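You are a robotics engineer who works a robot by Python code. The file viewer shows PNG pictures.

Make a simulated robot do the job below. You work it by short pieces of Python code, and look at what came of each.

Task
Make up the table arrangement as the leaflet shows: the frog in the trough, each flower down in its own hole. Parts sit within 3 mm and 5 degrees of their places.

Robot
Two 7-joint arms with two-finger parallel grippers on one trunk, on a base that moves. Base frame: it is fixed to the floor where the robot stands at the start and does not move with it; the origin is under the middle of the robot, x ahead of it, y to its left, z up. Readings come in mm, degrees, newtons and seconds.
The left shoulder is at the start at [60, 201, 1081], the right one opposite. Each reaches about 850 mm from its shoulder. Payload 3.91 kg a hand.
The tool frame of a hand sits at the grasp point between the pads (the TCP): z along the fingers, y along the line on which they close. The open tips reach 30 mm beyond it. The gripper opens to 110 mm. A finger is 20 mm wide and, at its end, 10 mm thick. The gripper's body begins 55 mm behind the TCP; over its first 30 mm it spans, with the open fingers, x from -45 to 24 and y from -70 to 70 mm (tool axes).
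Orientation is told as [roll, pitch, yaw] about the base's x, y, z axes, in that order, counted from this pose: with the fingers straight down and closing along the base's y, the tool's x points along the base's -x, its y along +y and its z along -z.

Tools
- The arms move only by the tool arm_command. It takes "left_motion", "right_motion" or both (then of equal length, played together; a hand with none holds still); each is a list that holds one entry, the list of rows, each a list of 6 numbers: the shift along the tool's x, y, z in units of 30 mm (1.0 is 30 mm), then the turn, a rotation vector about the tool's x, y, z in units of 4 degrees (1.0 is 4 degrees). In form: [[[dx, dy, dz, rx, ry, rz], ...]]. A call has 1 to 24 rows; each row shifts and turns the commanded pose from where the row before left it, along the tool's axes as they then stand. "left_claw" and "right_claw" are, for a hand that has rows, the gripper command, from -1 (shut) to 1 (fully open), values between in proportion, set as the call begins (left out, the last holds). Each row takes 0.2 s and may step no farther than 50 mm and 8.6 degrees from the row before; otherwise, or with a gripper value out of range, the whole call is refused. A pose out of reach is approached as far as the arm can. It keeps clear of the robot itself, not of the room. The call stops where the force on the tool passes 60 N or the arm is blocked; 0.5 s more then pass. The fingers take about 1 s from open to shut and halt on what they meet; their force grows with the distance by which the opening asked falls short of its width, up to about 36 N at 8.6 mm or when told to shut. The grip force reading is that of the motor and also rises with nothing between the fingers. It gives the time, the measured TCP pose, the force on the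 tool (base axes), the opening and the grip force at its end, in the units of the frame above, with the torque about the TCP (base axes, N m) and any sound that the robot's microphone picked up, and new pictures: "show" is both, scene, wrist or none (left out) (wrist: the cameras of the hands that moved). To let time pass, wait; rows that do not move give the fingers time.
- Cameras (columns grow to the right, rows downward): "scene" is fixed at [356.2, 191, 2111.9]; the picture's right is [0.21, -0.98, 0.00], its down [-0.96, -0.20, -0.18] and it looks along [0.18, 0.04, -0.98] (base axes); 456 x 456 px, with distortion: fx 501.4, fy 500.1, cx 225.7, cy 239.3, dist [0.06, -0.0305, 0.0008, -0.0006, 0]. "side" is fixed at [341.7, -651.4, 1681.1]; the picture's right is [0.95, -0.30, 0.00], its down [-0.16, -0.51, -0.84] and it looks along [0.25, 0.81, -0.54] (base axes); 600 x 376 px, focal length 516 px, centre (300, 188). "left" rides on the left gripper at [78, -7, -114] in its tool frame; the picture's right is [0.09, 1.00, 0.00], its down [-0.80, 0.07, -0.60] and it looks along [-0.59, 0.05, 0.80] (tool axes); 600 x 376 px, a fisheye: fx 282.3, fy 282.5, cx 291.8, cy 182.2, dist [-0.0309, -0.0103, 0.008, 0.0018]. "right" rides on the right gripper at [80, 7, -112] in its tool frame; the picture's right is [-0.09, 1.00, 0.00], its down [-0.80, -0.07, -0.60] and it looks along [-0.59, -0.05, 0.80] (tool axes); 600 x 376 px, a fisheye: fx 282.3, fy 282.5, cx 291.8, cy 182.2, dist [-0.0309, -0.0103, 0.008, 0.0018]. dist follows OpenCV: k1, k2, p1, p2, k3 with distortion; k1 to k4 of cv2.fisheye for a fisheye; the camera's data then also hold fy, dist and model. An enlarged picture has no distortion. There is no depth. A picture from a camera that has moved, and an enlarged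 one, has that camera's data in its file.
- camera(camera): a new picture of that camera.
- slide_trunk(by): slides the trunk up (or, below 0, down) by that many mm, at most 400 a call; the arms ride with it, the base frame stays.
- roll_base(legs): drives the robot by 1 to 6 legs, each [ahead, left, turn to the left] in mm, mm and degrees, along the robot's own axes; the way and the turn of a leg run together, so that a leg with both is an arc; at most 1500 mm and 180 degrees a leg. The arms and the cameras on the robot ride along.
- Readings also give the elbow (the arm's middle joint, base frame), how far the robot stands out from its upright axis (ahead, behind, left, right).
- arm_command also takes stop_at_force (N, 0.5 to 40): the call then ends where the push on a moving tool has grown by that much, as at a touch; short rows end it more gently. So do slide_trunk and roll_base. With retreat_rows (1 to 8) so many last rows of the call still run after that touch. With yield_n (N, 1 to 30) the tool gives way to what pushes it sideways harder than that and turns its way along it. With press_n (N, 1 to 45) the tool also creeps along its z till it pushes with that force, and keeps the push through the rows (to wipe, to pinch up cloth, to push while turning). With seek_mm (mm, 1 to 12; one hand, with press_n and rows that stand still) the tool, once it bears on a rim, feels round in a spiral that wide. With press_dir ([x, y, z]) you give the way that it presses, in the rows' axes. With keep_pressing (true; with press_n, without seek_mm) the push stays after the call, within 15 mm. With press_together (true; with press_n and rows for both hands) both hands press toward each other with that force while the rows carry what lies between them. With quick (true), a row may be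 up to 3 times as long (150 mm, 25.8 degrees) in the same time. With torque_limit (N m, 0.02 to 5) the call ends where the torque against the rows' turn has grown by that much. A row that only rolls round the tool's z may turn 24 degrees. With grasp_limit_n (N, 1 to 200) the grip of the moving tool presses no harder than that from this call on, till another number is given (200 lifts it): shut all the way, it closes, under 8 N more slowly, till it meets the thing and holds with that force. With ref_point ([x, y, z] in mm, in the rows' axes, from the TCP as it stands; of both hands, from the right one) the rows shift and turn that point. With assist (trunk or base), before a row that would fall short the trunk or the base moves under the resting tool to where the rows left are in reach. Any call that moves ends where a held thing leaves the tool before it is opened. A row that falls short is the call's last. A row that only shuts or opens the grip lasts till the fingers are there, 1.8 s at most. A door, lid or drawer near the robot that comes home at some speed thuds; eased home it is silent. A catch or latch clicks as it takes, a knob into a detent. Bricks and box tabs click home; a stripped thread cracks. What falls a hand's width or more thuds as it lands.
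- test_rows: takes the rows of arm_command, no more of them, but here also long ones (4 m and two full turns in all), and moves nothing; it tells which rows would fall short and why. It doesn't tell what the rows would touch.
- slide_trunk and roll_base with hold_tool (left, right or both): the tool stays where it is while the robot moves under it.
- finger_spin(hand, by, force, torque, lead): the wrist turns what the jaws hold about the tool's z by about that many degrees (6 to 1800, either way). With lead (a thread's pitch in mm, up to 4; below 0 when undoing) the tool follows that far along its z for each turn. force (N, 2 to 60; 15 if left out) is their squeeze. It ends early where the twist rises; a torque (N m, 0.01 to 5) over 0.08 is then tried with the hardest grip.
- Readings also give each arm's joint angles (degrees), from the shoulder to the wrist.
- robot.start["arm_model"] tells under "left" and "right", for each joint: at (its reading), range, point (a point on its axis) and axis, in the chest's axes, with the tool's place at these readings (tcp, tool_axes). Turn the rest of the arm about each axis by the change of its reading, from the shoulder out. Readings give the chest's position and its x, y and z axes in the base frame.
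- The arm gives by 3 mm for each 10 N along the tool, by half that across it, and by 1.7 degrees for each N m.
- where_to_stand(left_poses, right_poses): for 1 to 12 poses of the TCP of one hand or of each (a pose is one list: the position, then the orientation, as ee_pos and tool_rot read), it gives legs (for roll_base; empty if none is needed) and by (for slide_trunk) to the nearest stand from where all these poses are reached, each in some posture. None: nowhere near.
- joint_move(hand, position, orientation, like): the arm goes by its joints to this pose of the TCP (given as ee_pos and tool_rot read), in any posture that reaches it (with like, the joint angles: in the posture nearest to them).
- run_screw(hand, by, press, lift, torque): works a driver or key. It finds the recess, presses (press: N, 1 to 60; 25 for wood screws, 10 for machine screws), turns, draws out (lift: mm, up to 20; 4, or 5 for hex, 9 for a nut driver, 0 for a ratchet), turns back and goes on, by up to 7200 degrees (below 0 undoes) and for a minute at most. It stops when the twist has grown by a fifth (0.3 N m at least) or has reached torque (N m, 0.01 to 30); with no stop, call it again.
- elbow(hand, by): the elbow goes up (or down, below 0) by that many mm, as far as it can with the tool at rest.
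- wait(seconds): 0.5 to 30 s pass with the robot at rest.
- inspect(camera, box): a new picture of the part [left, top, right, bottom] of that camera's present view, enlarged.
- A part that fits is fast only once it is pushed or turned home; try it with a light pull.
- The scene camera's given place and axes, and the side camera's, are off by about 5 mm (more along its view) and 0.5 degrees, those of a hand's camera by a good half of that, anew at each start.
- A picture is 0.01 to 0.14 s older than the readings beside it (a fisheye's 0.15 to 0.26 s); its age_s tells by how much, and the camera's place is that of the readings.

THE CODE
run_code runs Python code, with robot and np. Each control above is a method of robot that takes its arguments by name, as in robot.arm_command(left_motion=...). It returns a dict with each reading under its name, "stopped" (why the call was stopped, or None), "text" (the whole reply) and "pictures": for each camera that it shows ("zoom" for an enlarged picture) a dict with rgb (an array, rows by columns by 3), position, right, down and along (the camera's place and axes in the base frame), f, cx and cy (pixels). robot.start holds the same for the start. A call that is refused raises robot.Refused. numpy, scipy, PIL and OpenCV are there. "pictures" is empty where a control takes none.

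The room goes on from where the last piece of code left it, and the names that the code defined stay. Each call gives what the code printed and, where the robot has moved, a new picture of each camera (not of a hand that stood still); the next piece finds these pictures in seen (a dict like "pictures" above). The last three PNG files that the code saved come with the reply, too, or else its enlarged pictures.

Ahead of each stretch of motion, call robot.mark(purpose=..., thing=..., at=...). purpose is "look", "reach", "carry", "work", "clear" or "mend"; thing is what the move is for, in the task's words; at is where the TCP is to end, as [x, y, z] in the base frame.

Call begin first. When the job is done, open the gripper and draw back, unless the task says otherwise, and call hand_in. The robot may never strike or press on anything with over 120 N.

Request:
begin()

```text
The code runs in /workdir/runs/start0.
t: 0.0
left_ee_pos: [360.4, 319.0, 1278.1]
left_tool_rot: [0.1, 0.2, 0.0]
left_force: [-0.2, -0.6, -0.1]
left_moment: [0.02, -0.02, 0.0]
left_opening: 109.9
left_grasp_force: 0.1
left_joint angles: [-2.6, -0.3, 2.7, 75.3, -20.8, 105.8, -0.2]
left_elbow: [57.1, 318.6, 1396.7]
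right_ee_pos: [321.6, -309.3, 1289.6]
right_tool_rot: [0.0, 0.2, 0.0]
right_force: [-0.6, 0.2, 1.0]
right_moment: [0.02, 0.02, -0.03]
right_opening: 109.9
right_grasp_force: 0.1
right_joint angles: [6.5, -6.1, 13.3, 79.0, -19.5, 108.3, 0.7]
right_elbow: [22.6, -312.5, 1398.2]
trunk travel left (down, up): [-525.0, 65.0]
robot x, y, heading: [2.2, -2.1, 0.1]
stands out: [405.0, 287.0, 389.0, 379.0]
chest position: [1.3, -0.0, 1080.4]
chest axes: [[1.0, 0.0, -0.0009], [0.0, 1.0, 0.0], [0.0009, 0.0, 1.0]]
at 0 s; pictures: scene, right, left, side
```

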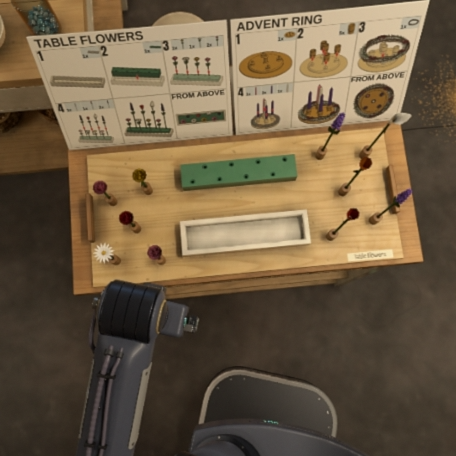

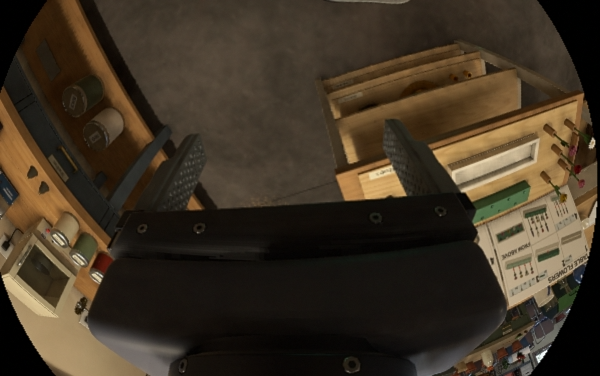

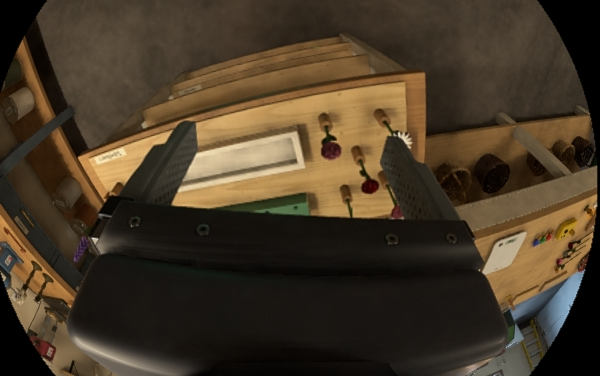

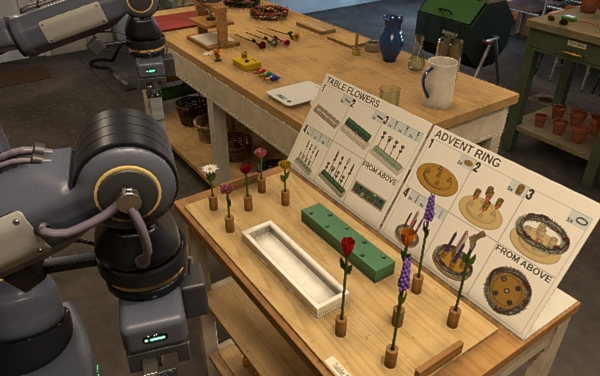

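```python
import pprint
print(robot.start.keys())
for k,v in robot.start['pictures'].items():
    print(k,{a:b for a,b in v.items() if a!='rgb'})
pprint.pprint(robot.start['arm_model'])
r=robot.inspect(camera='scene',box=[25,20,235,150])
r=robot.inspect(camera='side',box=[280,70,440,230])
r=robot.inspect(camera='scene',box=[70,110,430,300])
```

```text
dict_keys(['stopped', 'text', 't', 'left_ee_pos', 'left_tool_rot', 'left_force', 'left_moment', 'left_opening', 'left_grasp_force', 'left_joint angles', 'left_elbow', 'right_ee_pos', 'right_tool_rot', 'right_force', 'right_moment', 'right_opening', 'right_grasp_force', 'right_joint angles', 'right_elbow', 'trunk travel left (down, up)', 'robot x, y, heading', 'stands out', 'chest position', 'chest axes', 'pictures', 'arm_model'])
scene {'position': array([ 356.2,  191. , 2111.9]), 'right': array([ 0.2084, -0.978 ,  0.    ]), 'down': array([-0.9614, -0.2049, -0.1836]), 'along': array([ 0.1796,  0.0383, -0.983 ]), 'f': 501.4, 'cx': 225.7, 'cy': 239.3, 'fy': 500.1, 'dist': array([ 0.06  , -0.0305,  0.0008, -0.0006,  0.    ]), 'model': 'radial', 'age_s': 0.099}
right {'position': array([ 241.9, -301.7, 1403.3]), 'right': array([ 0.0881,  0.9961, -0.0013]), 'down': array([ 0.8019, -0.0701,  0.5933]), 'along': array([ 0.591 , -0.0533, -0.8049]), 'f': 282.3, 'cx': 291.8, 'cy': 182.2, 'fy': 282.5, 'dist': array([-0.0309, -0.0103,  0.008 ,  0.0018]), 'model': 'fisheye', 'age_s': 0.189}
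left {'position': array([ 280.9,  312. , 1392.7]), 'right': array([-8.670e-02,  9.962e-01,  7.000e-04]), 'down': array([0.8018, 0.0693, 0.5935]), 'along': array([ 0.5912,  0.0521, -0.8048]), 'f': 282.3, 'cx': 291.8, 'cy': 182.2, 'fy': 282.5, 'dist': array([-0.0309, -0.0103,  0.008 ,  0.0018]), 'model': 'fisheye', 'age_s': 0.23}
side {'position': array([ 341.7, -651.4, 1681.1]), 'right': array([ 0.9544, -0.2986,  0.    ]), 'down': array([-0.1604, -0.5127, -0.8434]), 'along': array([ 0.2519,  0.805 , -0.5372]), 'f': 516.5, 'cx': 300.0, 'cy': 188.0, 'age_s': 0.109}
{'left': {'at': [-2.6, -0.27, 2.74, 75.34, -20.77, 105.83, -0.23],
          'axis': [[-0.0009, 0.3429, 0.9394],
                   [0.0457, 0.9384, -0.3425],
                   [0.0055, -0.3431, -0.9393],
                   [0.0933, 0.9354, -0.3411],
                   [-0.9618, -0.0038, -0.2737],
                   [-0.004, 1.0, 0.0],
                   [-0.0009, 0.0, 1.0]],
          'point': [[59.2, 146.2, -150.9],
                    [59.0, 201.4, 0.3],
                    [58.5, 236.2, 95.5],
                    [57.2, 317.3, 317.8],
                    [153.2, 317.7, 345.1],
                    [357.2, 318.5, 403.2],
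                    [357.3, 318.5, 333.2]],
          'range': [[-129.0, 129.0],
                    [-84.0, 118.0],
                    [-147.0, 147.0],
                    [2.0, 152.0],
                    [-164.0, 164.0],
                    [-115.0, 115.0],
                    [-172.0, 172.0]],
          'slides': [False, False, False, False, False, False, False],
          'tcp': [357.4, 318.5, 198.2],
          'tool_axes': [[-1.0, 0.0, -0.0009],
                        [0.0, 1.0, 0.0],
                        [0.0009, 0.0, -1.0]]},
 'right': {'at': [6.48, -6.07, 13.25, 79.03, -19.55, 108.26, 0.72],
           'axis': [[0.0009, 0.3429, -0.9394],
                    [0.1126, 0.9334, 0.3408],
                    [-0.1059, -0.3298, 0.9381],
                    [-0.1169, 0.941, 0.3176],
                    [0.9493, 0.0119, 0.3142],
                    [-0.0125, 0.9999, 0.0],
                    [0.0009, 0.0, -1.0]],
           'point': [[59.2, -146.2, -150.9],
                     [59.0, -201.4, 0.3],
                     [48.3, -234.9, 95.4],
                     [23.2, -312.9, 317.4],
                     [118.0, -311.7, 348.7],
                     [319.4, -309.2, 415.4],
                     [319.5, -309.2, 345.4]],
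           'range': [[-129.0, 129.0],
                     [-84.0, 118.0],
                     [-147.0, 147.0],
                     [2.0, 152.0],
                     [-164.0, 164.0],
                     [-115.0, 115.0],
                     [-172.0, 172.0]],
           'slides': [False, False, False, False, False, False, False],
           'tcp': [319.6, -309.2, 210.4],
           'tool_axes': [[-1.0, 0.0, -0.0009],
                         [0.0, 1.0, 0.0],
                         [0.0009, 0.0, -1.0]]}}
at 0 s; pictures: 002_zoom.png, 003_zoom.png, 004_zoom.png
```

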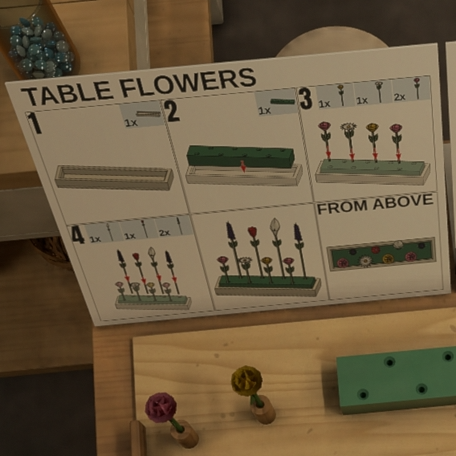

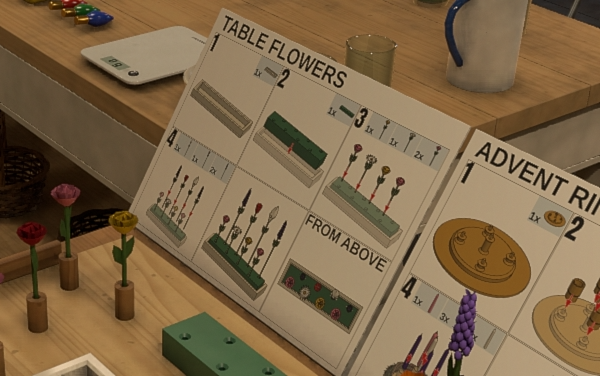

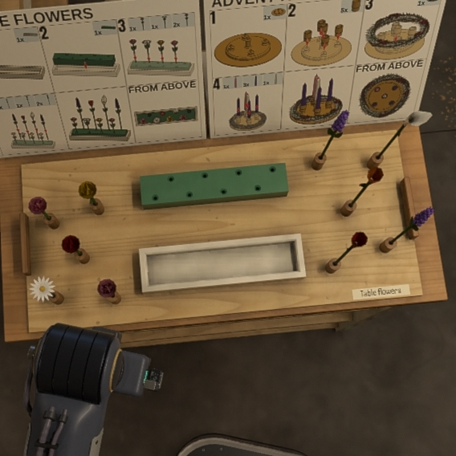

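```python
r=robot.inspect(camera='scene',box=[160,35,230,105])
r=robot.inspect(camera='scene',box=[160,85,235,145])
r=robot.inspect(camera='scene',box=[115,90,180,150])
```

```text
at 0 s; pictures: 005_zoom.png, 006_zoom.png, 007_zoom.png
```

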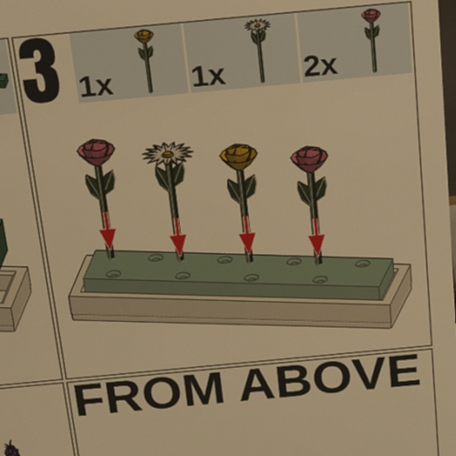

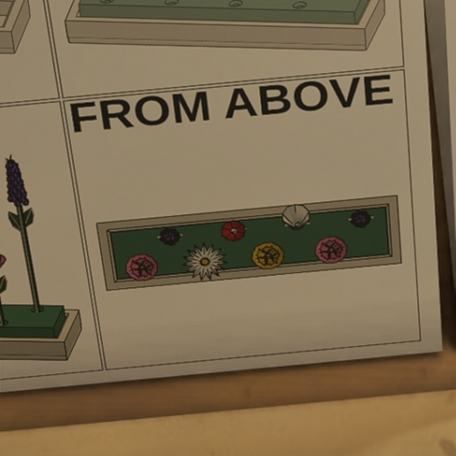

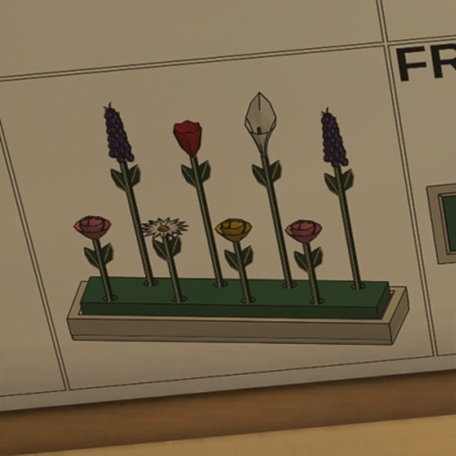

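```python
r=robot.inspect(camera='side',box=[355,95,435,185])
r=robot.inspect(camera='side',box=[315,145,405,220])
r=robot.inspect(camera='scene',box=[55,85,130,150])
```

```text
at 0 s; pictures: 008_zoom.png, 009_zoom.png, 010_zoom.png
```

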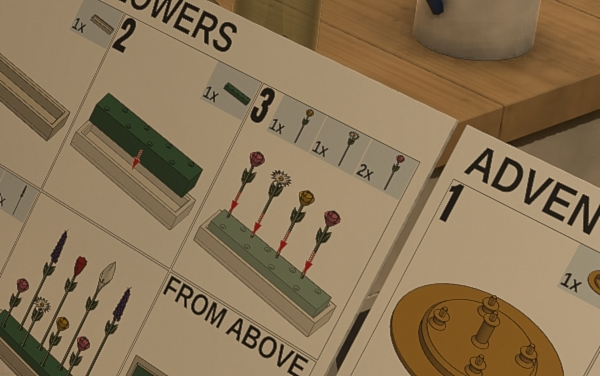

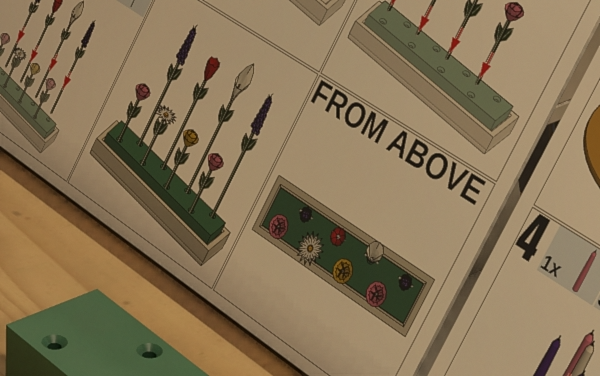

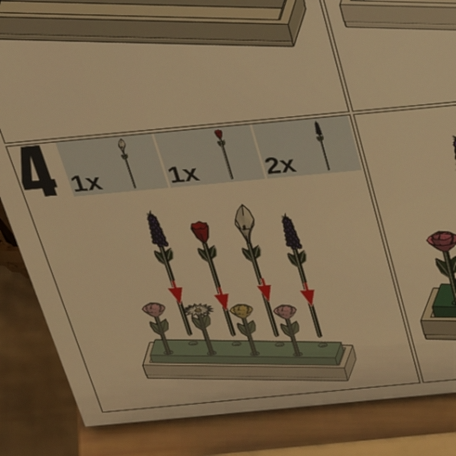

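```python
Z={}
Z['sL']=robot.inspect(camera='scene',box=[75,160,185,280])['pictures']['zoom']
Z['sR']=robot.inspect(camera='scene',box=[300,105,430,250])['pictures']['zoom']
Z['sM']=robot.inspect(camera='scene',box=[170,135,320,275])['pictures']['zoom']
print({a:b for a,b in Z['sM'].items() if a!='rgb'})
```

```text
{'position': array([ 356.2,  191. , 2111.9]), 'right': array([ 0.2084, -0.978 ,  0.    ]), 'down': array([-0.9614, -0.2049, -0.1836]), 'along': array([ 0.1796,  0.0383, -0.983 ]), 'f': 1526.6, 'cx': 169.3, 'cy': 332.2, 'age_s': 0.099}
at 0 s; pictures: 011_zoom.png, 012_zoom.png, 013_zoom.png
```

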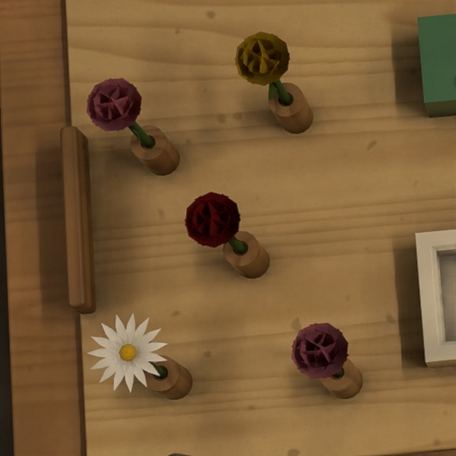

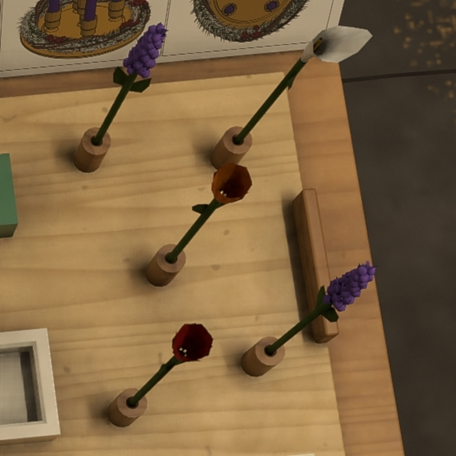

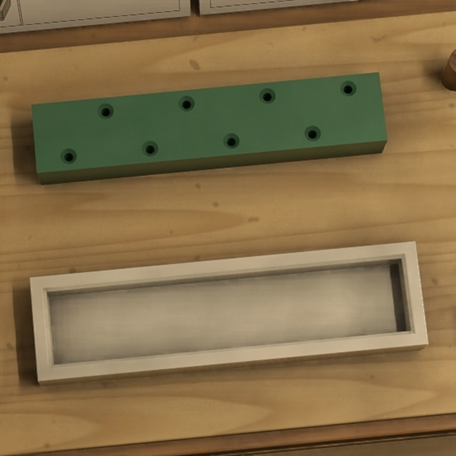

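```python
Z['dL']=robot.inspect(camera='side',box=[180,135,320,245])['pictures']['zoom']
Z['dR']=robot.inspect(camera='side',box=[310,185,510,376])['pictures']['zoom']
Z['dM']=robot.inspect(camera='side',box=[230,195,410,325])['pictures']['zoom']
print({a:b for a,b in Z['dM'].items() if a!='rgb'})
```

```text
{'position': array([ 341.7, -651.4, 1681.1]), 'right': array([ 0.9544, -0.2986,  0.    ]), 'down': array([-0.1604, -0.5127, -0.8434]), 'along': array([ 0.2519,  0.805 , -0.5372]), 'f': 1494.0, 'cx': 242.2, 'cy': -20.2, 'age_s': 0.109}
at 0 s; pictures: 014_zoom.png, 015_zoom.png, 016_zoom.png
```

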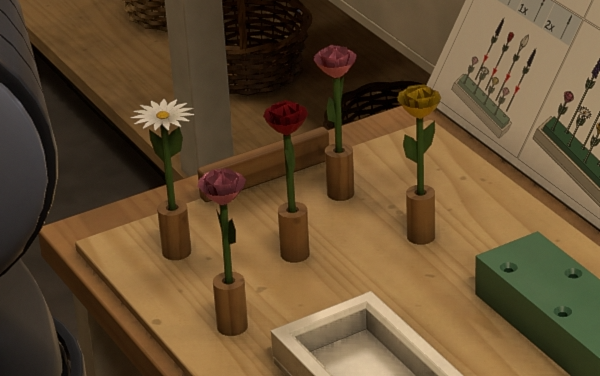

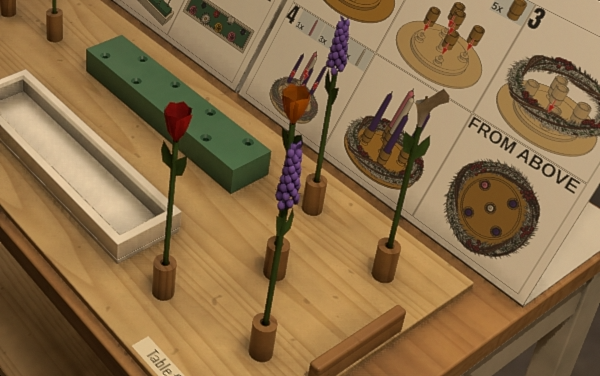

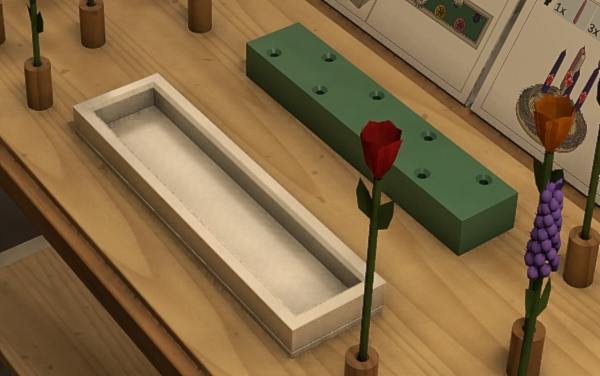

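```python
import cv2
from PIL import Image, ImageDraw
from scipy.spatial.transform import Rotation as Rot
from scipy.optimize import least_squares
np.set_printoptions(precision=1,suppress=True,linewidth=150)
def ray(c,uv):
    u,v=uv
    fx=c['f'];fy=c.get('fy',fx)
    K=np.array([[fx,0,c['cx']],[0,fy,c['cy']],[0,0,1.]])
    m=c.get('model')
    if m=='fisheye':
        x,y=cv2.fisheye.undistortPoints(np.array([[[u,v]]],float),K,np.array(c['dist'],float))[0,0]
    elif m=='radial':
        x,y=cv2.undistortPoints(np.array([[[u,v]]],float),K,np.array(c['dist'],float))[0,0]
    else:
        x,y=(u-c['cx'])/fx,(v-c['cy'])/fy
    d=x*np.array(c['right'])+y*np.array(c['down'])+np.array(c['along'])
    return np.array(c['position'],float),d/np.linalg.norm(d)
def proj(c,P):
    P=np.atleast_2d(np.array(P,float))-c['position']
    q=np.c_[P@c['right'],P@c['down'],P@c['along']]
    fx=c['f'];fy=c.get('fy',fx)
    x=q[:,0]/q[:,2];y=q[:,1]/q[:,2]
    m=c.get('model')
    if m=='fisheye':
        r=np.hypot(q[:,0],q[:,1]);th=np.arctan2(r,q[:,2]);k=c['dist']
        td=th*(1+k[0]*th**2+k[1]*th**4+k[2]*th**6+k[3]*th**8)
        x=q[:,0]/np.maximum(r,1e-9)*td;y=q[:,1]/np.maximum(r,1e-9)*td
    elif m=='radial':
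        k1,k2,p1,p2,k3=c['dist'];r2=x*x+y*y;s=1+k1*r2+k2*r2**2+k3*r2**3
        x,y=x*s+2*p1*x*y+p2*(r2+2*x*x),y*s+p1*(r2+2*y*y)+2*p2*x*y
    return np.c_[fx*x+c['cx'],fy*y+c['cy']]
def tri(*obs):
    A=np.zeros((3,3));b=np.zeros(3);R=[]
    for c,uv in obs:
        o,d=ray(c,uv);M=np.eye(3)-np.outer(d,d);A+=M;b+=M@o;R.append((o,M))
    p=np.linalg.solve(A,b)
    return p,np.array([np.linalg.norm(M@(p-o)) for o,M in R])
def onz(c,uv,z):
    o,d=ray(c,uv);return o+d*(z-o[2])/d[2]
pairs={
'frog_FL':((37,171),(246,43)),'frog_BL':((32,104),(298,23)),'frog_BR':((379,72),(518,193)),'frog_FR':((386,140),(461,222)),
'h_f1':((68.5,156.5),(274,52.5)),'h_b1':((105.5,111.5),(328,57.5)),'h_f2':((150.5,149),(320,90.5)),'h_b2':((186.5,104),(376.5,95.5)),'h_b3':((267.5,96.5),(428.5,136)),'h_f4':((312,133.5),(422,174)),'h_b4':((348.5,89),(484,180)),
'tr_FL':((38,381),(73,106)),'tr_BL':((30,277),(157,73)),'tr_BR':((415,241),(386,282)),'tr_FR':((428,344),(293,330))}
for k,(a,b) in pairs.items():
    print(k,*tri((Z['sM'],a),(Z['dM'],b)))
L={'daisy':((161,371),(171,208),(128,352),(162,115)),'pinkF':((335,371),(228,279),(320,349),(221,180)),'red':((240,247),(291,207),(212,219),(285,113)),'pinkB':((148,142),(339,150),(113,104),(335,56)),'yellow':((286,99),(420,191),(262,57),(419,96))}
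for k,(a,b,c,d) in L.items():
    print(k,*tri((Z['sL'],a),(Z['dL'],b)),*tri((Z['sL'],c),(Z['dL'],d)))
Rr={'tulip':((132,402),(164,262),(193,342),(177,110)),'lavF':((270,350),(264,321),(371,268),(297,139)),'orange':((171,258),(279,243),(232,183),(295,92)),'lavB':((97,140),(316,179),(160,27),(344,18)),'calla':((238,139),(388,245),(371,35),(447,90))}
for k,(a,b,c,d) in Rr.items():
    print(k,*tri((Z['sR'],a),(Z['dR'],b)),*tri((Z['sR'],c),(Z['dR'],d)))
```

```text
frog_FL [670.7 368.2 935.7] [6.4 6.4]
frog_BL [724.5 384.8 935.2] [6.5 6.5]
frog_BR [808.8 116.9 935.8] [6.9 6.9]
frog_FR [754.1 100.7 934.8] [6.7 6.7]
h_f1 [688.3 346.1 936.5] [5.6 5.6]
h_b1 [730.7 325.4 936.5] [6.1 6.1]
h_f2 [708.  283.4 936. ] [5.8 5.8]
h_b2 [750.6 263.1 936. ] [6.1 6.1]
h_b3 [770.4 200.7 936.1] [6.1 6.1]
h_f4 [747.4 159.6 935.3] [6.2 6.2]
h_b4 [789.9 138.2 936. ] [6.4 6.4]
tr_FL [507.4 329.6 931.1] [5.1 5.1]
tr_BL [586.4 354.7 930.7] [6. 6.]
tr_BR [678.5  62.3 930.8] [6.3 6.3]
tr_FR [599.2  37.1 931.6] [5.6 5.6]
daisy [465.2 487.5 942.7] [6.2 6.2] [ 465.   488.3 1024. ] [5.1 5.1]
pinkF [488.3 381.8 943.6] [5.4 5.4] [ 489.1  379.3 1028.9] [5.2 5.2]
red [551.7 458.1 945.3] [5.9 5.9] [ 551.2  459.4 1027. ] [5.1 5.1]
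pinkB [606.7 532.3 942.6] [5.4 5.4] [ 606.8  533.6 1027.3] [4.9 4.9]
yellow [651.8 453.2 943.7] [5.7 5.7] [ 652.6  454.5 1027.2] [5.5 5.5]
tulip [631.1  -9.6 944.1] [6.8 6.8] [ 634.    -8.9 1129.5] [5.8 5.8]
lavF [ 691.9 -104.3  945.2] [7.2 7.2] [ 696.8 -104.1 1157.2] [5.3 5.3]
orange [748.9 -19.4 943.5] [6.5 6.5] [ 744.3  -16.  1129.5] [5.7 5.7]
lavB [829.6  53.  944.1] [7.4 7.4] [ 829.6   51.4 1150.6] [6.8 6.8]
calla [852.7 -53.6 943.5] [8.2 8.2] [ 851.3  -81.8 1155.5] [5.7 5.7]
at 0 s; pictures: none, as the robot has not moved
```

```python
Z['hand1']=robot.inspect(camera='side',box=[90,0,230,140])['pictures']['zoom']
Z['hand2']=robot.inspect(camera='side',box=[70,220,260,376])['pictures']['zoom']
Z['l0']=robot.inspect(camera='left',box=[270,90,430,225])['pictures']['zoom']
print({a:b for a,b in Z['l0'].items() if a!='rgb'})
```

```text
{'position': array([ 280.9,  312. , 1392.7]), 'right': array([-0.1,  1. ,  0. ]), 'down': array([0.8, 0.1, 0.6]), 'along': array([ 0.6,  0.1, -0.8]), 'f': 931.2, 'cx': 74.7, 'cy': 396.6, 'age_s': 0.23}
at 0 s; pictures: 017_zoom.png, 018_zoom.png, 019_zoom.png
```

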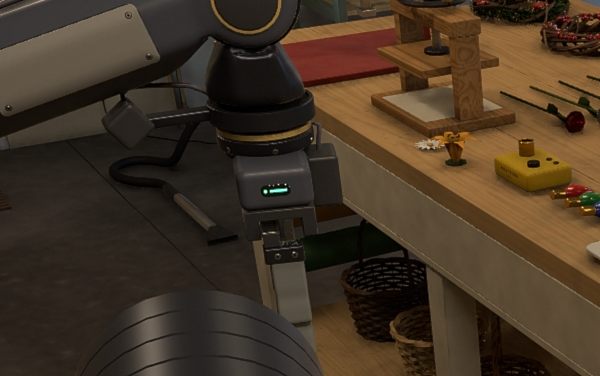

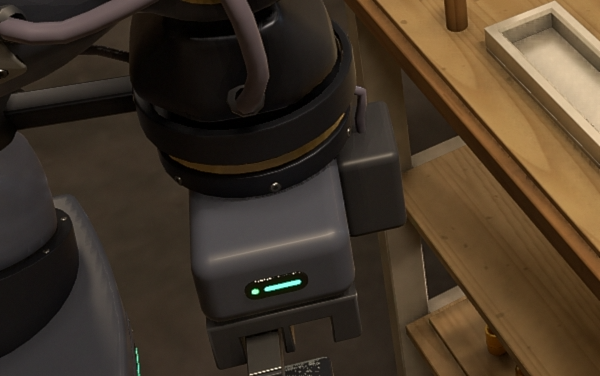

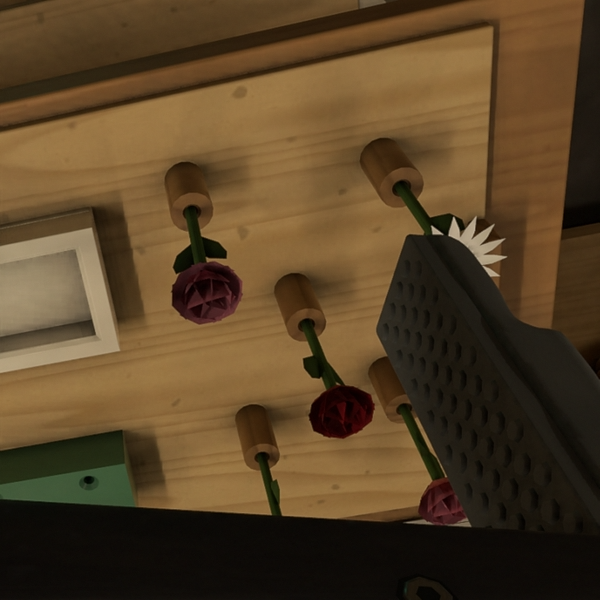

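```python
Z['dL2']=robot.inspect(camera='side',box=[195,142,305,238])['pictures']['zoom']
Z['dR2']=robot.inspect(camera='side',box=[330,188,490,300])['pictures']['zoom']
Z['r0']=robot.inspect(camera='right',box=[430,100,600,250])['pictures']['zoom']
```

```text
at 0 s; pictures: 020_zoom.png, 021_zoom.png, 022_zoom.png
```

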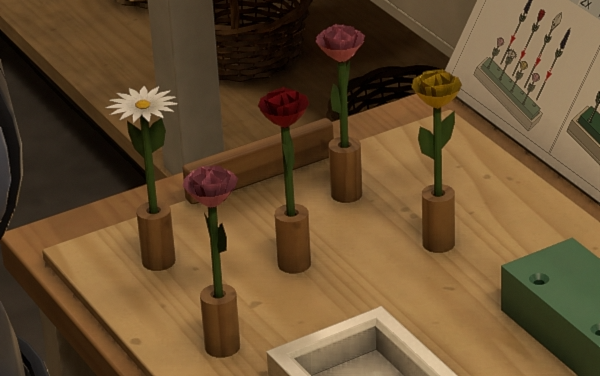

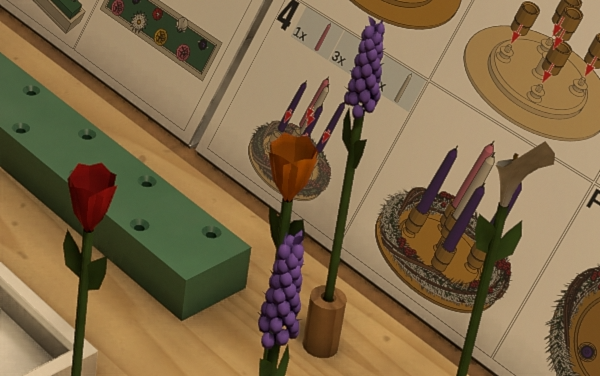

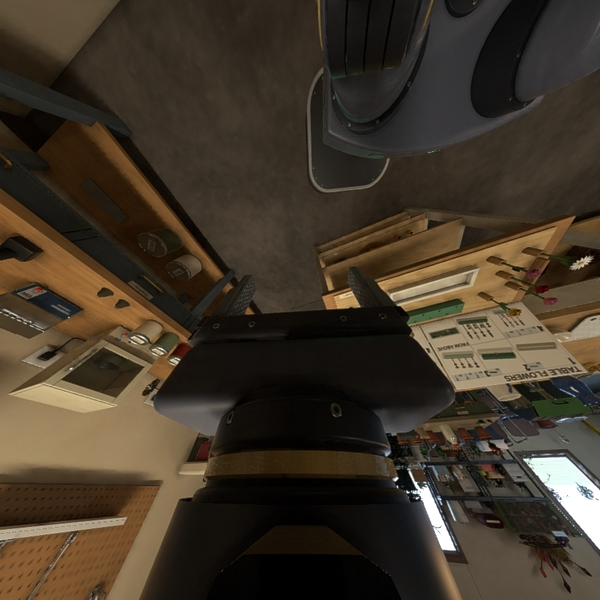

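```python
Z['l1']=robot.inspect(camera='left',box=[175,105,325,225])['pictures']['zoom']
Z['r1']=robot.inspect(camera='right',box=[435,125,545,230])['pictures']['zoom']
Z['r2']=robot.inspect(camera='right',box=[325,130,425,215])['pictures']['zoom']
for k in ['l1','r1','r2']: print({a:b for a,b in Z[k].items() if a in('f','cx','cy')})
```

```text
{'f': 1039.4, 'cx': 473.5, 'cy': 371.5}
{'f': 755.6, 'cx': -424.4, 'cy': 319.5}
{'f': 1485.1, 'cx': -175.7, 'cy': 357.1}
at 0 s; pictures: 023_zoom.png, 024_zoom.png, 025_zoom.png
```

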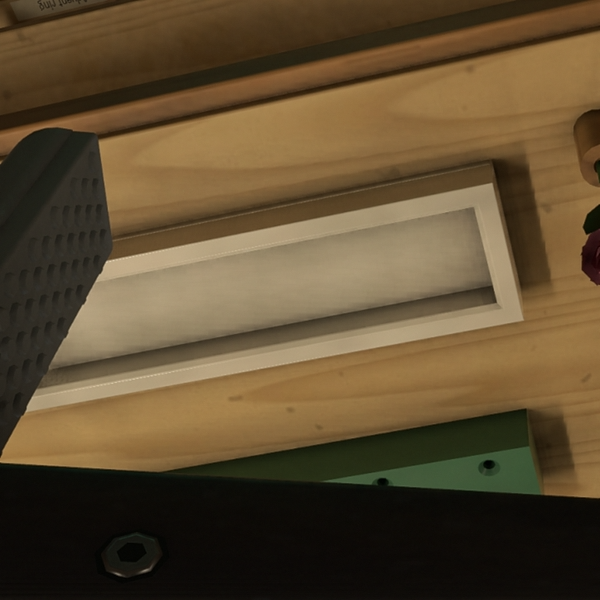

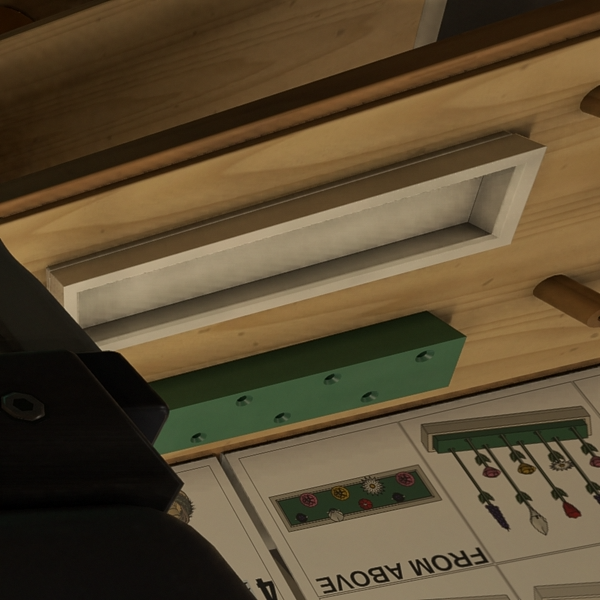

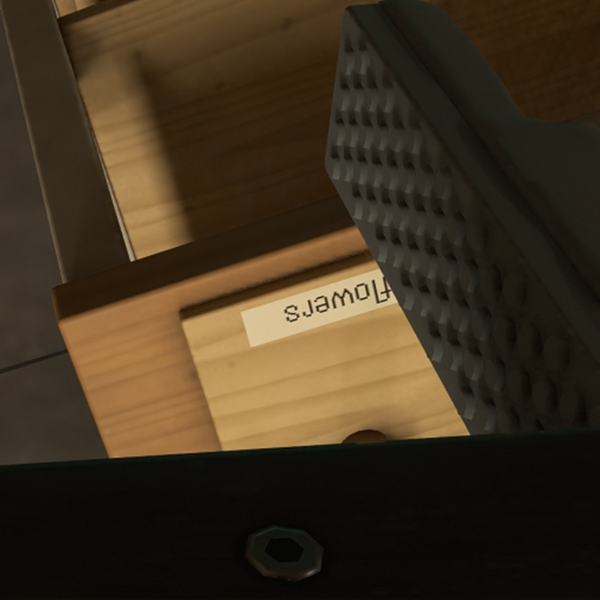

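```python
OBS=[]  # (camname, picture, pointname, uv, sigma_px)
def add(cam,pic,d,s=1.0):
    for k,uv in d.items(): OBS.append((cam,pic,k,uv,s))
add('scene',Z['sM'],{k:v[0] for k,v in pairs.items()},0.8)
add('side',Z['dM'],{k:v[1] for k,v in pairs.items()},0.8)
add('scene',Z['sL'],{'H_'+k:v[0] for k,v in L.items() if k!='pinkF'},2)
add('side',Z['dL'],{'H_'+k:v[1] for k,v in L.items()},1.5)
add('scene',Z['sL'],{'T_'+k:v[2] for k,v in L.items()},2.5)
add('side',Z['dL'],{'T_'+k:v[3] for k,v in L.items()},2.5)
add('scene',Z['sR'],{'H_'+k:v[0] for k,v in Rr.items()},1.5)
add('side',Z['dR'],{'H_'+k:v[1] for k,v in Rr.items()},1.5)
add('left',Z['l0'],{'H_pinkF':(191,212),'H_daisy':(402,188),'H_red':(306,326),'H_pinkB':(404,409),'H_yellow':(262,458),'h_f1':(88.5,482),'tr_BL':(119.5,351),'tr_FL':(94,228)},1.5)
add('left',Z['l1'],{'tr_FL':(497,182),'tr_BL':(523,320),'h_f1':(488.5,466),'frog_FL':(531,446)},1.2)
add('right',Z['r1'],{'tr_FL':(546,146),'tr_BL':(511,244),'tr_FR':(63,285),'frog_FL':(466,336),'frog_BL':(449,386),'h_f1':(424.5,356),'h_b1':(369,397),'h_f2':(332.5,379),'h_b2':(282,417),'h_b3':(198.5,437.5)},1.2)
CN=['scene','side','left','right']
CP={c:np.zeros(6) for c in CN}
def corr(cam,pic,p=None):
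    p=CP[cam] if p is None else p
    A=np.c_[pic['right'],pic['down'],pic['along']]
    u,s,vt=np.linalg.svd(A);A=u@vt
    B=A@Rot.from_rotvec(np.radians(p[3:])).as_matrix()
    c=dict(pic);c['position']=np.array(pic['position'])+A@p[:3];c['right'],c['down'],c['along']=B.T
    return c
PT={}
def ba(extra=None,verbose=True):
    names=sorted({o[2] for o in OBS})
    names=[n for n in names if sum(o[2]==n for o in OBS)>=2]
    idx={n:i for i,n in enumerate(names)}
    x0=np.r_[np.concatenate([CP[c] for c in CN]),np.concatenate([tri(*[(corr(o[0],o[1]),o[3]) for o in OBS if o[2]==n])[0] for n in names])]
    groups={}
    for o in OBS:
        if o[2] in idx: groups.setdefault((o[0],id(o[1])),[]).append(o)
    sig={'scene':[4,4,8,.4,.4,.4],'side':[4,4,8,.4,.4,.4],'left':[2,2,4,.25,.25,.25],'right':[2,2,4,.25,.25,.25]}
    def f(x):
        cp={c:x[6*i:6*i+6] for i,c in enumerate(CN)};P=x[24:].reshape(-1,3);r=[]
        for (cam,_),os_ in groups.items():
            c=corr(cam,os_[0][1],cp[cam])
            r.append(((proj(c,P[[idx[o[2]] for o in os_]])-np.array([o[3] for o in os_]))/np.array([[o[4]] for o in os_])).ravel())
        for c in CN: r.append(cp[c]/np.array(sig[c]))
        for pre in [('h_','frog_'),('tr_',),('H_',),('g_','G_')]:
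            z=np.array([P[idx[n],2] for n in names if n.startswith(pre)])
            if len(z): r.append((z-z.mean())/0.3)
        if extra: r.append(extra({n:P[idx[n]] for n in names},cp))
        return np.concatenate(r)
    s=least_squares(f,x0,loss='soft_l1',f_scale=1.5)
    cov=np.linalg.inv(s.jac.T@s.jac);sd=np.sqrt(np.diag(cov))
    for i,c in enumerate(CN):
        CP[c]=s.x[6*i:6*i+6]
        if verbose: print(c,np.round(CP[c],2).tolist(),np.round(sd[6*i:6*i+6],2).tolist())
    for n in names:
        PT[n]=s.x[24+3*idx[n]:27+3*idx[n]]
        if verbose: print(n,PT[n],sd[24+3*idx[n]:27+3*idx[n]],[ (o[0][:2],round(float(np.linalg.norm(proj(corr(o[0],o[1]),PT[n])[0]-o[3])),1)) for o in OBS if o[2]==n])
ba()
```

```text
scene [-1.55, 0.36, 2.8, -0.07, -0.53, 0.25] [3.89, 3.49, 4.34, 0.2, 0.21, 0.18]
side [-0.68, 0.5, -0.35, -0.1, 0.35, -0.11] [3.26, 3.17, 4.28, 0.15, 0.17, 0.17]
left [0.01, -0.63, 1.93, 0.15, 0.09, -0.03] [1.92, 1.86, 3.16, 0.22, 0.23, 0.19]
right [-0.27, 1.13, -2.0, 0.0, -0.06, -0.06] [1.84, 1.96, 3.23, 0.18, 0.18, 0.17]
H_calla [860.  -46.6 927.7] [4.5 2.7 4.4] [('sc', 0.8), ('si', 1.2)]
H_daisy [468.4 503.4 927.7] [3.1 3.8 4.4] [('sc', 2.0), ('si', 1.3), ('le', 0.6)]
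H_lavB [837.2  61.5 927.8] [4.4 2.7 4.4] [('sc', 0.5), ('si', 0.7)]
H_lavF [697.3 -96.8 927.8] [3.7 2.5 4.4] [('sc', 0.6), ('si', 0.8)]
H_orange [754.7 -11.3 927.7] [4.  2.5 4.4] [('sc', 0.3), ('si', 0.4)]
H_pinkB [612.1 548.1 927.7] [3.7 4.2 4.5] [('sc', 0.4), ('si', 1.3), ('le', 0.8)]
H_pinkF [491.6 394.6 927.8] [3.  3.2 4.4] [('si', 1.2), ('le', 0.5)]
H_red [556.9 473.5 927.8] [3.4 3.7 4.4] [('sc', 0.7), ('si', 1.6), ('le', 0.9)]
H_tulip [635.7  -0.7 927.7] [3.5 2.4 4.4] [('sc', 0.7), ('si', 0.9)]
H_yellow [658.3 468.  927.7] [3.8 3.8 4.4] [('sc', 0.2), ('si', 0.1), ('le', 0.1)]
T_daisy [ 468.7  503.6 1009.7] [3.2 4.1 4.9] [('sc', 0.1), ('si', 0.1)]
T_pinkB [ 612.5  548.9 1013.2] [3.8 4.4 5. ] [('sc', 0.5), ('si', 0.6)]
T_pinkF [ 492.7  392.7 1015.2] [3.1 3.5 4.6] [('sc', 0.3), ('si', 0.3)]
T_red [ 555.9  473.8 1013.1] [3.4 4.  4.8] [('sc', 0.2), ('si', 0.2)]
T_yellow [ 658.7  468.3 1013.4] [3.8 4.  4.9] [('sc', 0.1), ('si', 0.2)]
frog_BL [731.5 398.2 920.1] [4.  3.4 4.5] [('sc', 0.6), ('si', 0.8), ('ri', 0.7)]
frog_BR [815.9 126.3 920.1] [4.2 2.6 4.4] [('sc', 0.2), ('si', 0.2)]
frog_FL [677.  381.6 920. ] [3.7 3.3 4.4] [('sc', 0.7), ('si', 0.7), ('le', 0.8), ('ri', 0.9)]
frog_FR [760.1 109.9 920. ] [3.9 2.5 4.4] [('sc', 0.5), ('si', 0.9)]
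h_b1 [738.  338.  920.1] [3.9 3.2 4.5] [('sc', 0.2), ('si', 0.6), ('ri', 1.1)]
h_b2 [757.6 274.8 920.1] [4.  2.9 4.4] [('sc', 0.2), ('si', 0.3), ('ri', 0.3)]
h_b3 [777.4 211.5 920.1] [4.  2.7 4.4] [('sc', 0.4), ('si', 0.5), ('ri', 0.4)]
h_b4 [797.  148.  920.1] [4.1 2.6 4.4] [('sc', 0.3), ('si', 0.3)]
h_f1 [694.9 359.  920.2] [3.8 3.2 4.4] [('sc', 0.5), ('si', 0.6), ('le', 0.6), ('le', 0.8), ('ri', 0.3)]
h_f2 [714.5 295.7 920.2] [3.8 3.  4.4] [('sc', 0.4), ('si', 0.4), ('ri', 0.8)]
h_f4 [753.8 169.7 920.1] [3.9 2.6 4.4] [('sc', 0.4), ('si', 0.4)]
tr_BL [591.7 368.2 914.7] [3.4 3.1 4.4] [('sc', 0.3), ('si', 0.7), ('le', 1.1), ('le', 1.2), ('ri', 1.0)]
tr_BR [683.8  71.8 914.5] [3.5 2.4 4.3] [('sc', 0.1), ('si', 0.1)]
tr_FL [511.5 343.9 914.4] [3.  3.  4.3] [('sc', 0.9), ('si', 0.3), ('le', 0.7), ('le', 2.3), ('ri', 1.3)]
tr_FR [603.3  47.  914.5] [3.2 2.2 4.3] [('sc', 0.3), ('si', 0.8), ('ri', 2.1)]
at 0 s; pictures: none, as the robot has not moved
```

```python
def zoom_at(cam,P,half,base=None):
    base=base or seen_now[cam]
    uv=proj(corr(cam,base),P)[0]
    return robot.inspect(camera=cam,box=[int(uv[0]-half),int(uv[1]-half),int(uv[0]+half),int(uv[1]+half)])['pictures']['zoom']
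seen_now=dict(robot.start['pictures'])
def crop_world(cam,pic,P,up=(-50,130),w=45,scale=4):
    # view resampled on the vertical plane through P, facing the camera
    c=corr(cam,pic);d=np.array(P)-c['position'];d[2]=0;d/=np.linalg.norm(d);r=np.array([d[1],-d[0],0])
    hs=np.arange(up[1],up[0],-1/scale);ws=np.arange(-w,w,1/scale)
    G=np.array(P)+ws[None,:,None]*r+hs[:,None,None]*np.array([0,0,1.])
    uv=proj(c,G.reshape(-1,3)).reshape(len(hs),len(ws),2).astype(np.float32)
    im=cv2.remap(pic['rgb'],uv[...,0],uv[...,1],cv2.INTER_CUBIC)
    im=np.clip(im.astype(float)*1.5,0,255).astype(np.uint8)
    for h in range(int(np.ceil(up[0]/10)*10),up[1],10):
        y=int((up[1]-h)*scale);cv2.line(im,(0,y),(12,y),(255,255,255),1);cv2.putText(im,str(h),(14,y+4),0,0.35,(255,255,255),1)
    return im
ims=[]
for k in ['daisy','pinkF','red','pinkB','yellow']:
    p=zoom_at('side',PT['H_'+k]+[0,0,30],32);Z['ds_'+k]=p
    ims.append(crop_world('side',p,PT['H_'+k],up=(-55,110),w=30))
Image.fromarray(np.hstack(ims)).save('short.png')
ims=[]
for k in ['tulip','lavF','orange','lavB','calla']:
    p=zoom_at('side',PT['H_'+k]+[0,0,95],66);Z['ds_'+k]=p
    ims.append(crop_world('side',p,PT['H_'+k],up=(-55,230),w=38,scale=3))
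Image.fromarray(np.hstack(ims)).save('tall.png')
# straighten the leaflet
p=robot.inspect(camera='scene',box=[100,40,230,150])['pictures']['zoom'];Z['leaf']=p
Image.fromarray(cv2.resize(p['rgb'],None,fx=2,fy=2,interpolation=cv2.INTER_CUBIC)).save('leaf.png')
```

```text
at 0 s; pictures: short.png, tall.png, leaf.png
```

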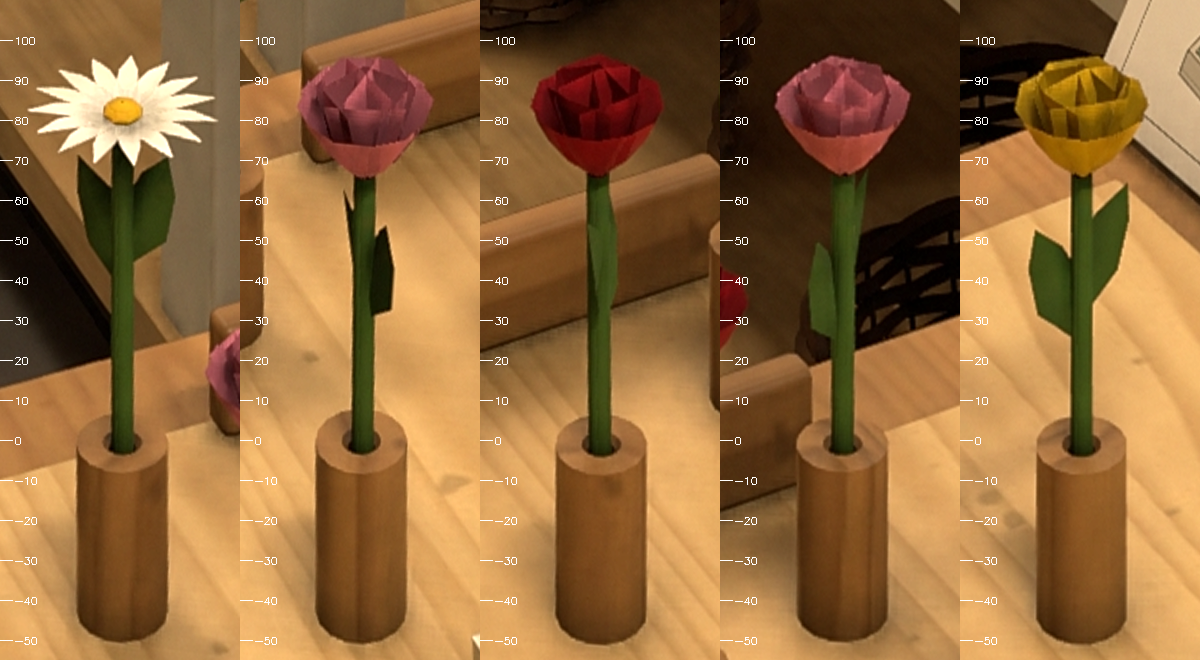

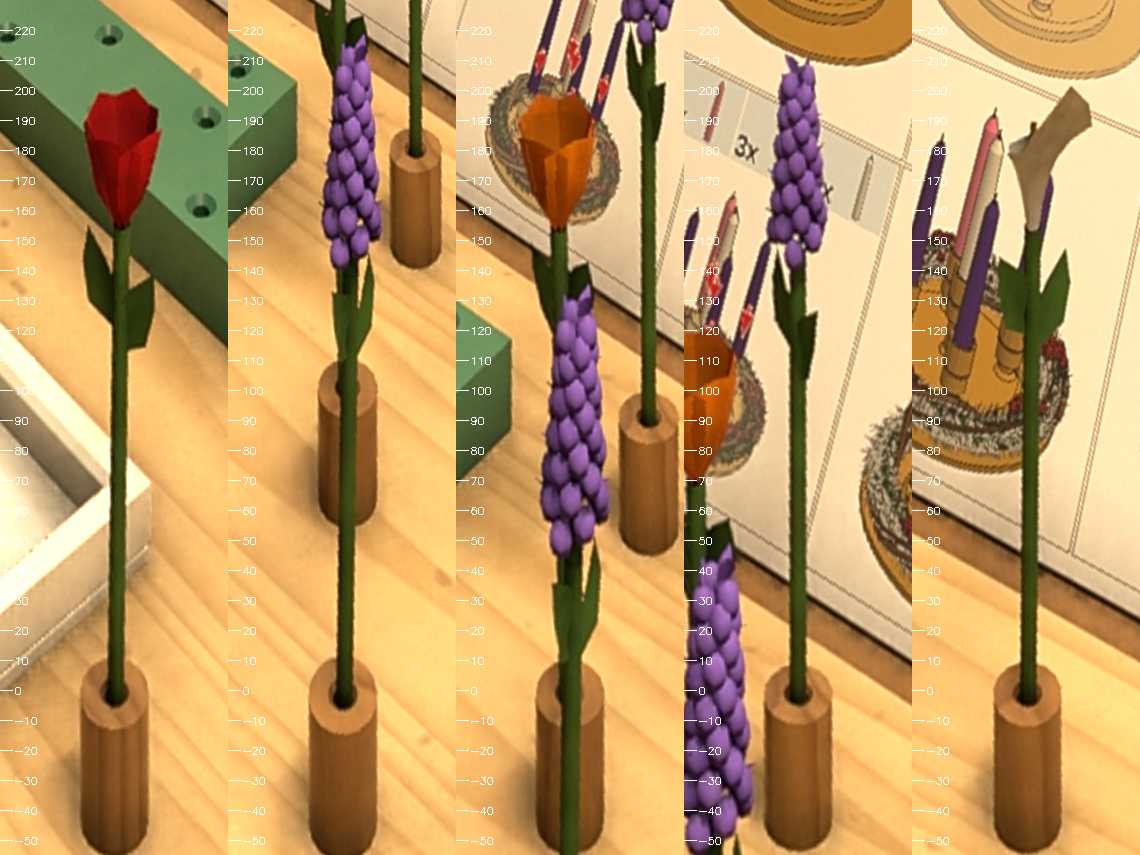

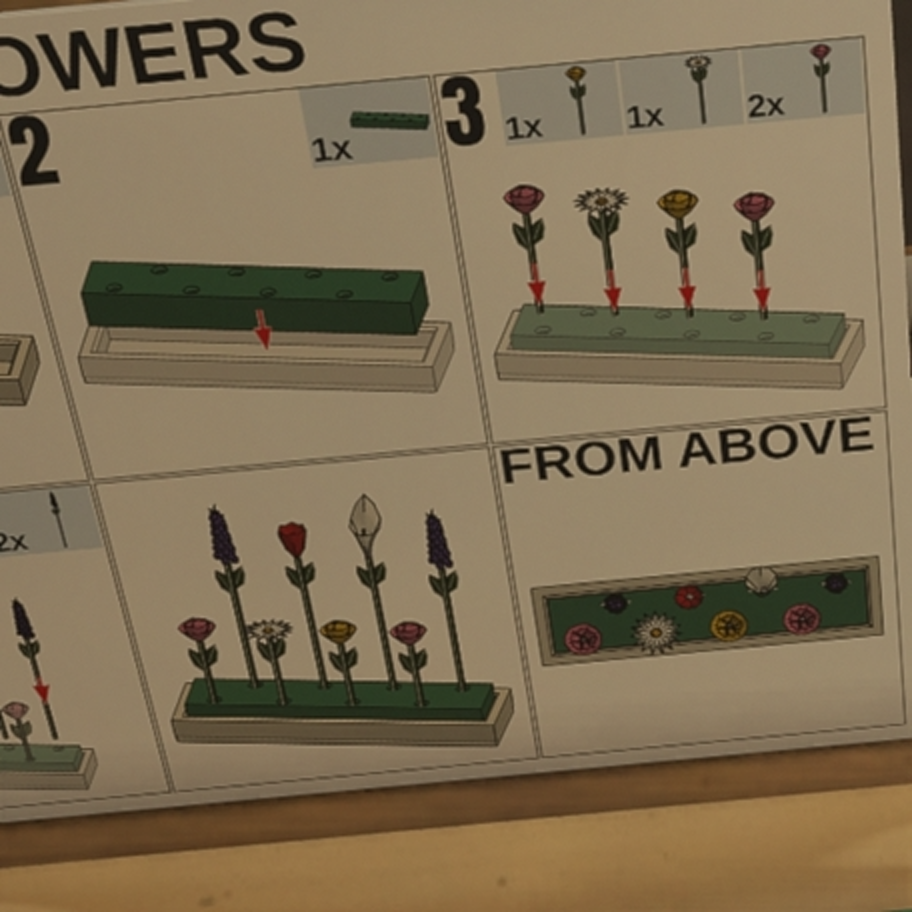

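```python
C0=np.mean([PT[k] for k in ['tr_FL','tr_BL','tr_BR','tr_FR']],0)
U=(PT['tr_FR']+PT['tr_BR']-PT['tr_FL']-PT['tr_BL']);U[2]=0;U/=np.linalg.norm(U);V=np.array([-U[1],U[0],0])
def uvz(P): P=np.array(P);return np.array([(P-C0)@U,(P-C0)@V,P[2]])
def W(u,v,z): p=C0+u*U+v*V;p[2]=z;return p
print(C0,np.degrees(np.arctan2(V[1],V[0])))
for k in PT: print(k,uvz(PT[k]))
sc=corr('scene',seen_now['scene'])
for uv in [(75,293),(423,262),(68,151),(90,305),(405,275)]: print(uv,uvz(onz(sc,uv,872)))
for z in (150,250,350):
  for uv in [(230,369),(300,376),(335,410),(205,400)]: print(z,uv,onz(sc,uv,z))
dm=corr('side',Z['dM'])
def below(c,P,uv):
    o,d=ray(c,uv);t=((P-o)[:2]@d[:2])/(d[:2]@d[:2]);return o+t*d
print('frog bottom',below(dm,PT['frog_FR'],(459,254)),below(dm,PT['frog_FL'],(246,75)),'trough',below(dm,PT['tr_FR'],(292,358)))
Z['base']=robot.inspect(camera='scene',box=[170,270,400,456])['pictures']['zoom']
Z['tr2']=robot.inspect(camera='side',box=[295,270,365,325])['pictures']['zoom']
Z['tr3']=robot.inspect(camera='side',box=[235,200,320,255])['pictures']['zoom']
```

```text
[597.6 207.7 914.6] 17.21755438400687
H_calla [320.6 175.4 927.7]
H_daisy [-320.7  -35.9  927.7]
H_lavB [210.6 185.7 927.8]
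H_lavF [320.3   5.1 927.8]
H_orange [255.7  85.2 927.7]
H_pinkB [-320.8  114.6  927.7]
H_pinkF [-209.8  -45.9  927.8]
H_red [-265.9   39.8  927.8]
H_tulip [210.3 -25.2 927.7]
H_yellow [-230.7  135.1  927.7]
T_daisy [-320.8  -35.5 1009.7]
T_pinkB [-321.5  115.3 1013.2]
T_pinkF [-207.8  -45.5 1015.2]
T_red [-266.5   38.9 1013.1]
T_yellow [-230.8  135.5 1013.4]
frog_BL [-142.3  184.3  920.1]
frog_BR [142.4 184.5 920.1]
frog_FL [-142.6  127.3  920. ]
frog_FR [141.6 126.3 920. ]
h_b1 [-82.9 172.7 920.1]
h_b2 [-16.7 172.7 920.1]
h_b3 [ 49.6 172.9 920.1]
h_b4 [116.1 172.8 920.1]
h_f1 [-115.7  137.7  920.2]
h_f2 [-49.4 137.7 920.2]
h_f4 [ 82.5 137.9 920.1]
tr_BL [-155.    41.9  914.7]
tr_BR [155.3  42.1 914.5]
tr_FL [-155.6  -41.9  914.4]
tr_FR [155.2 -42.1 914.5]
(75, 293) [-428.3 -104.   872. ]
(423, 262) [ 430. -108.  872.]
(68, 151) [-431.7  265.   872. ]
(90, 305) [-393.  -136.9  872. ]
(405, 275) [ 381.5 -135.9  872. ]
150 (230, 369) [222.6 167.6 150. ]
150 (300, 376) [252.6 -94.7 150. ]
150 (335, 410) [ 160.7 -241.9  150. ]
150 (205, 400) [ 94.3 236.1 150. ]
250 (230, 369) [229.4 168.9 250. ]
250 (300, 376) [257.8 -80.1 250. ]
250 (335, 410) [ 170.7 -219.8  250. ]
250 (205, 400) [107.6 233.9 250. ]
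350 (230, 369) [236.2 170.2 350. ]
350 (300, 376) [263.1 -65.4 350. ]
350 (335, 410) [ 180.7 -197.6  350. ]
350 (205, 400) [121.  231.6 350. ]
frog bottom [761.2 109.3 886.9] [676.7 381.7 884.4] trough [603.7  46.8 887.4]
at 0 s; pictures: 037_zoom.png, 038_zoom.png, 039_zoom.png
```

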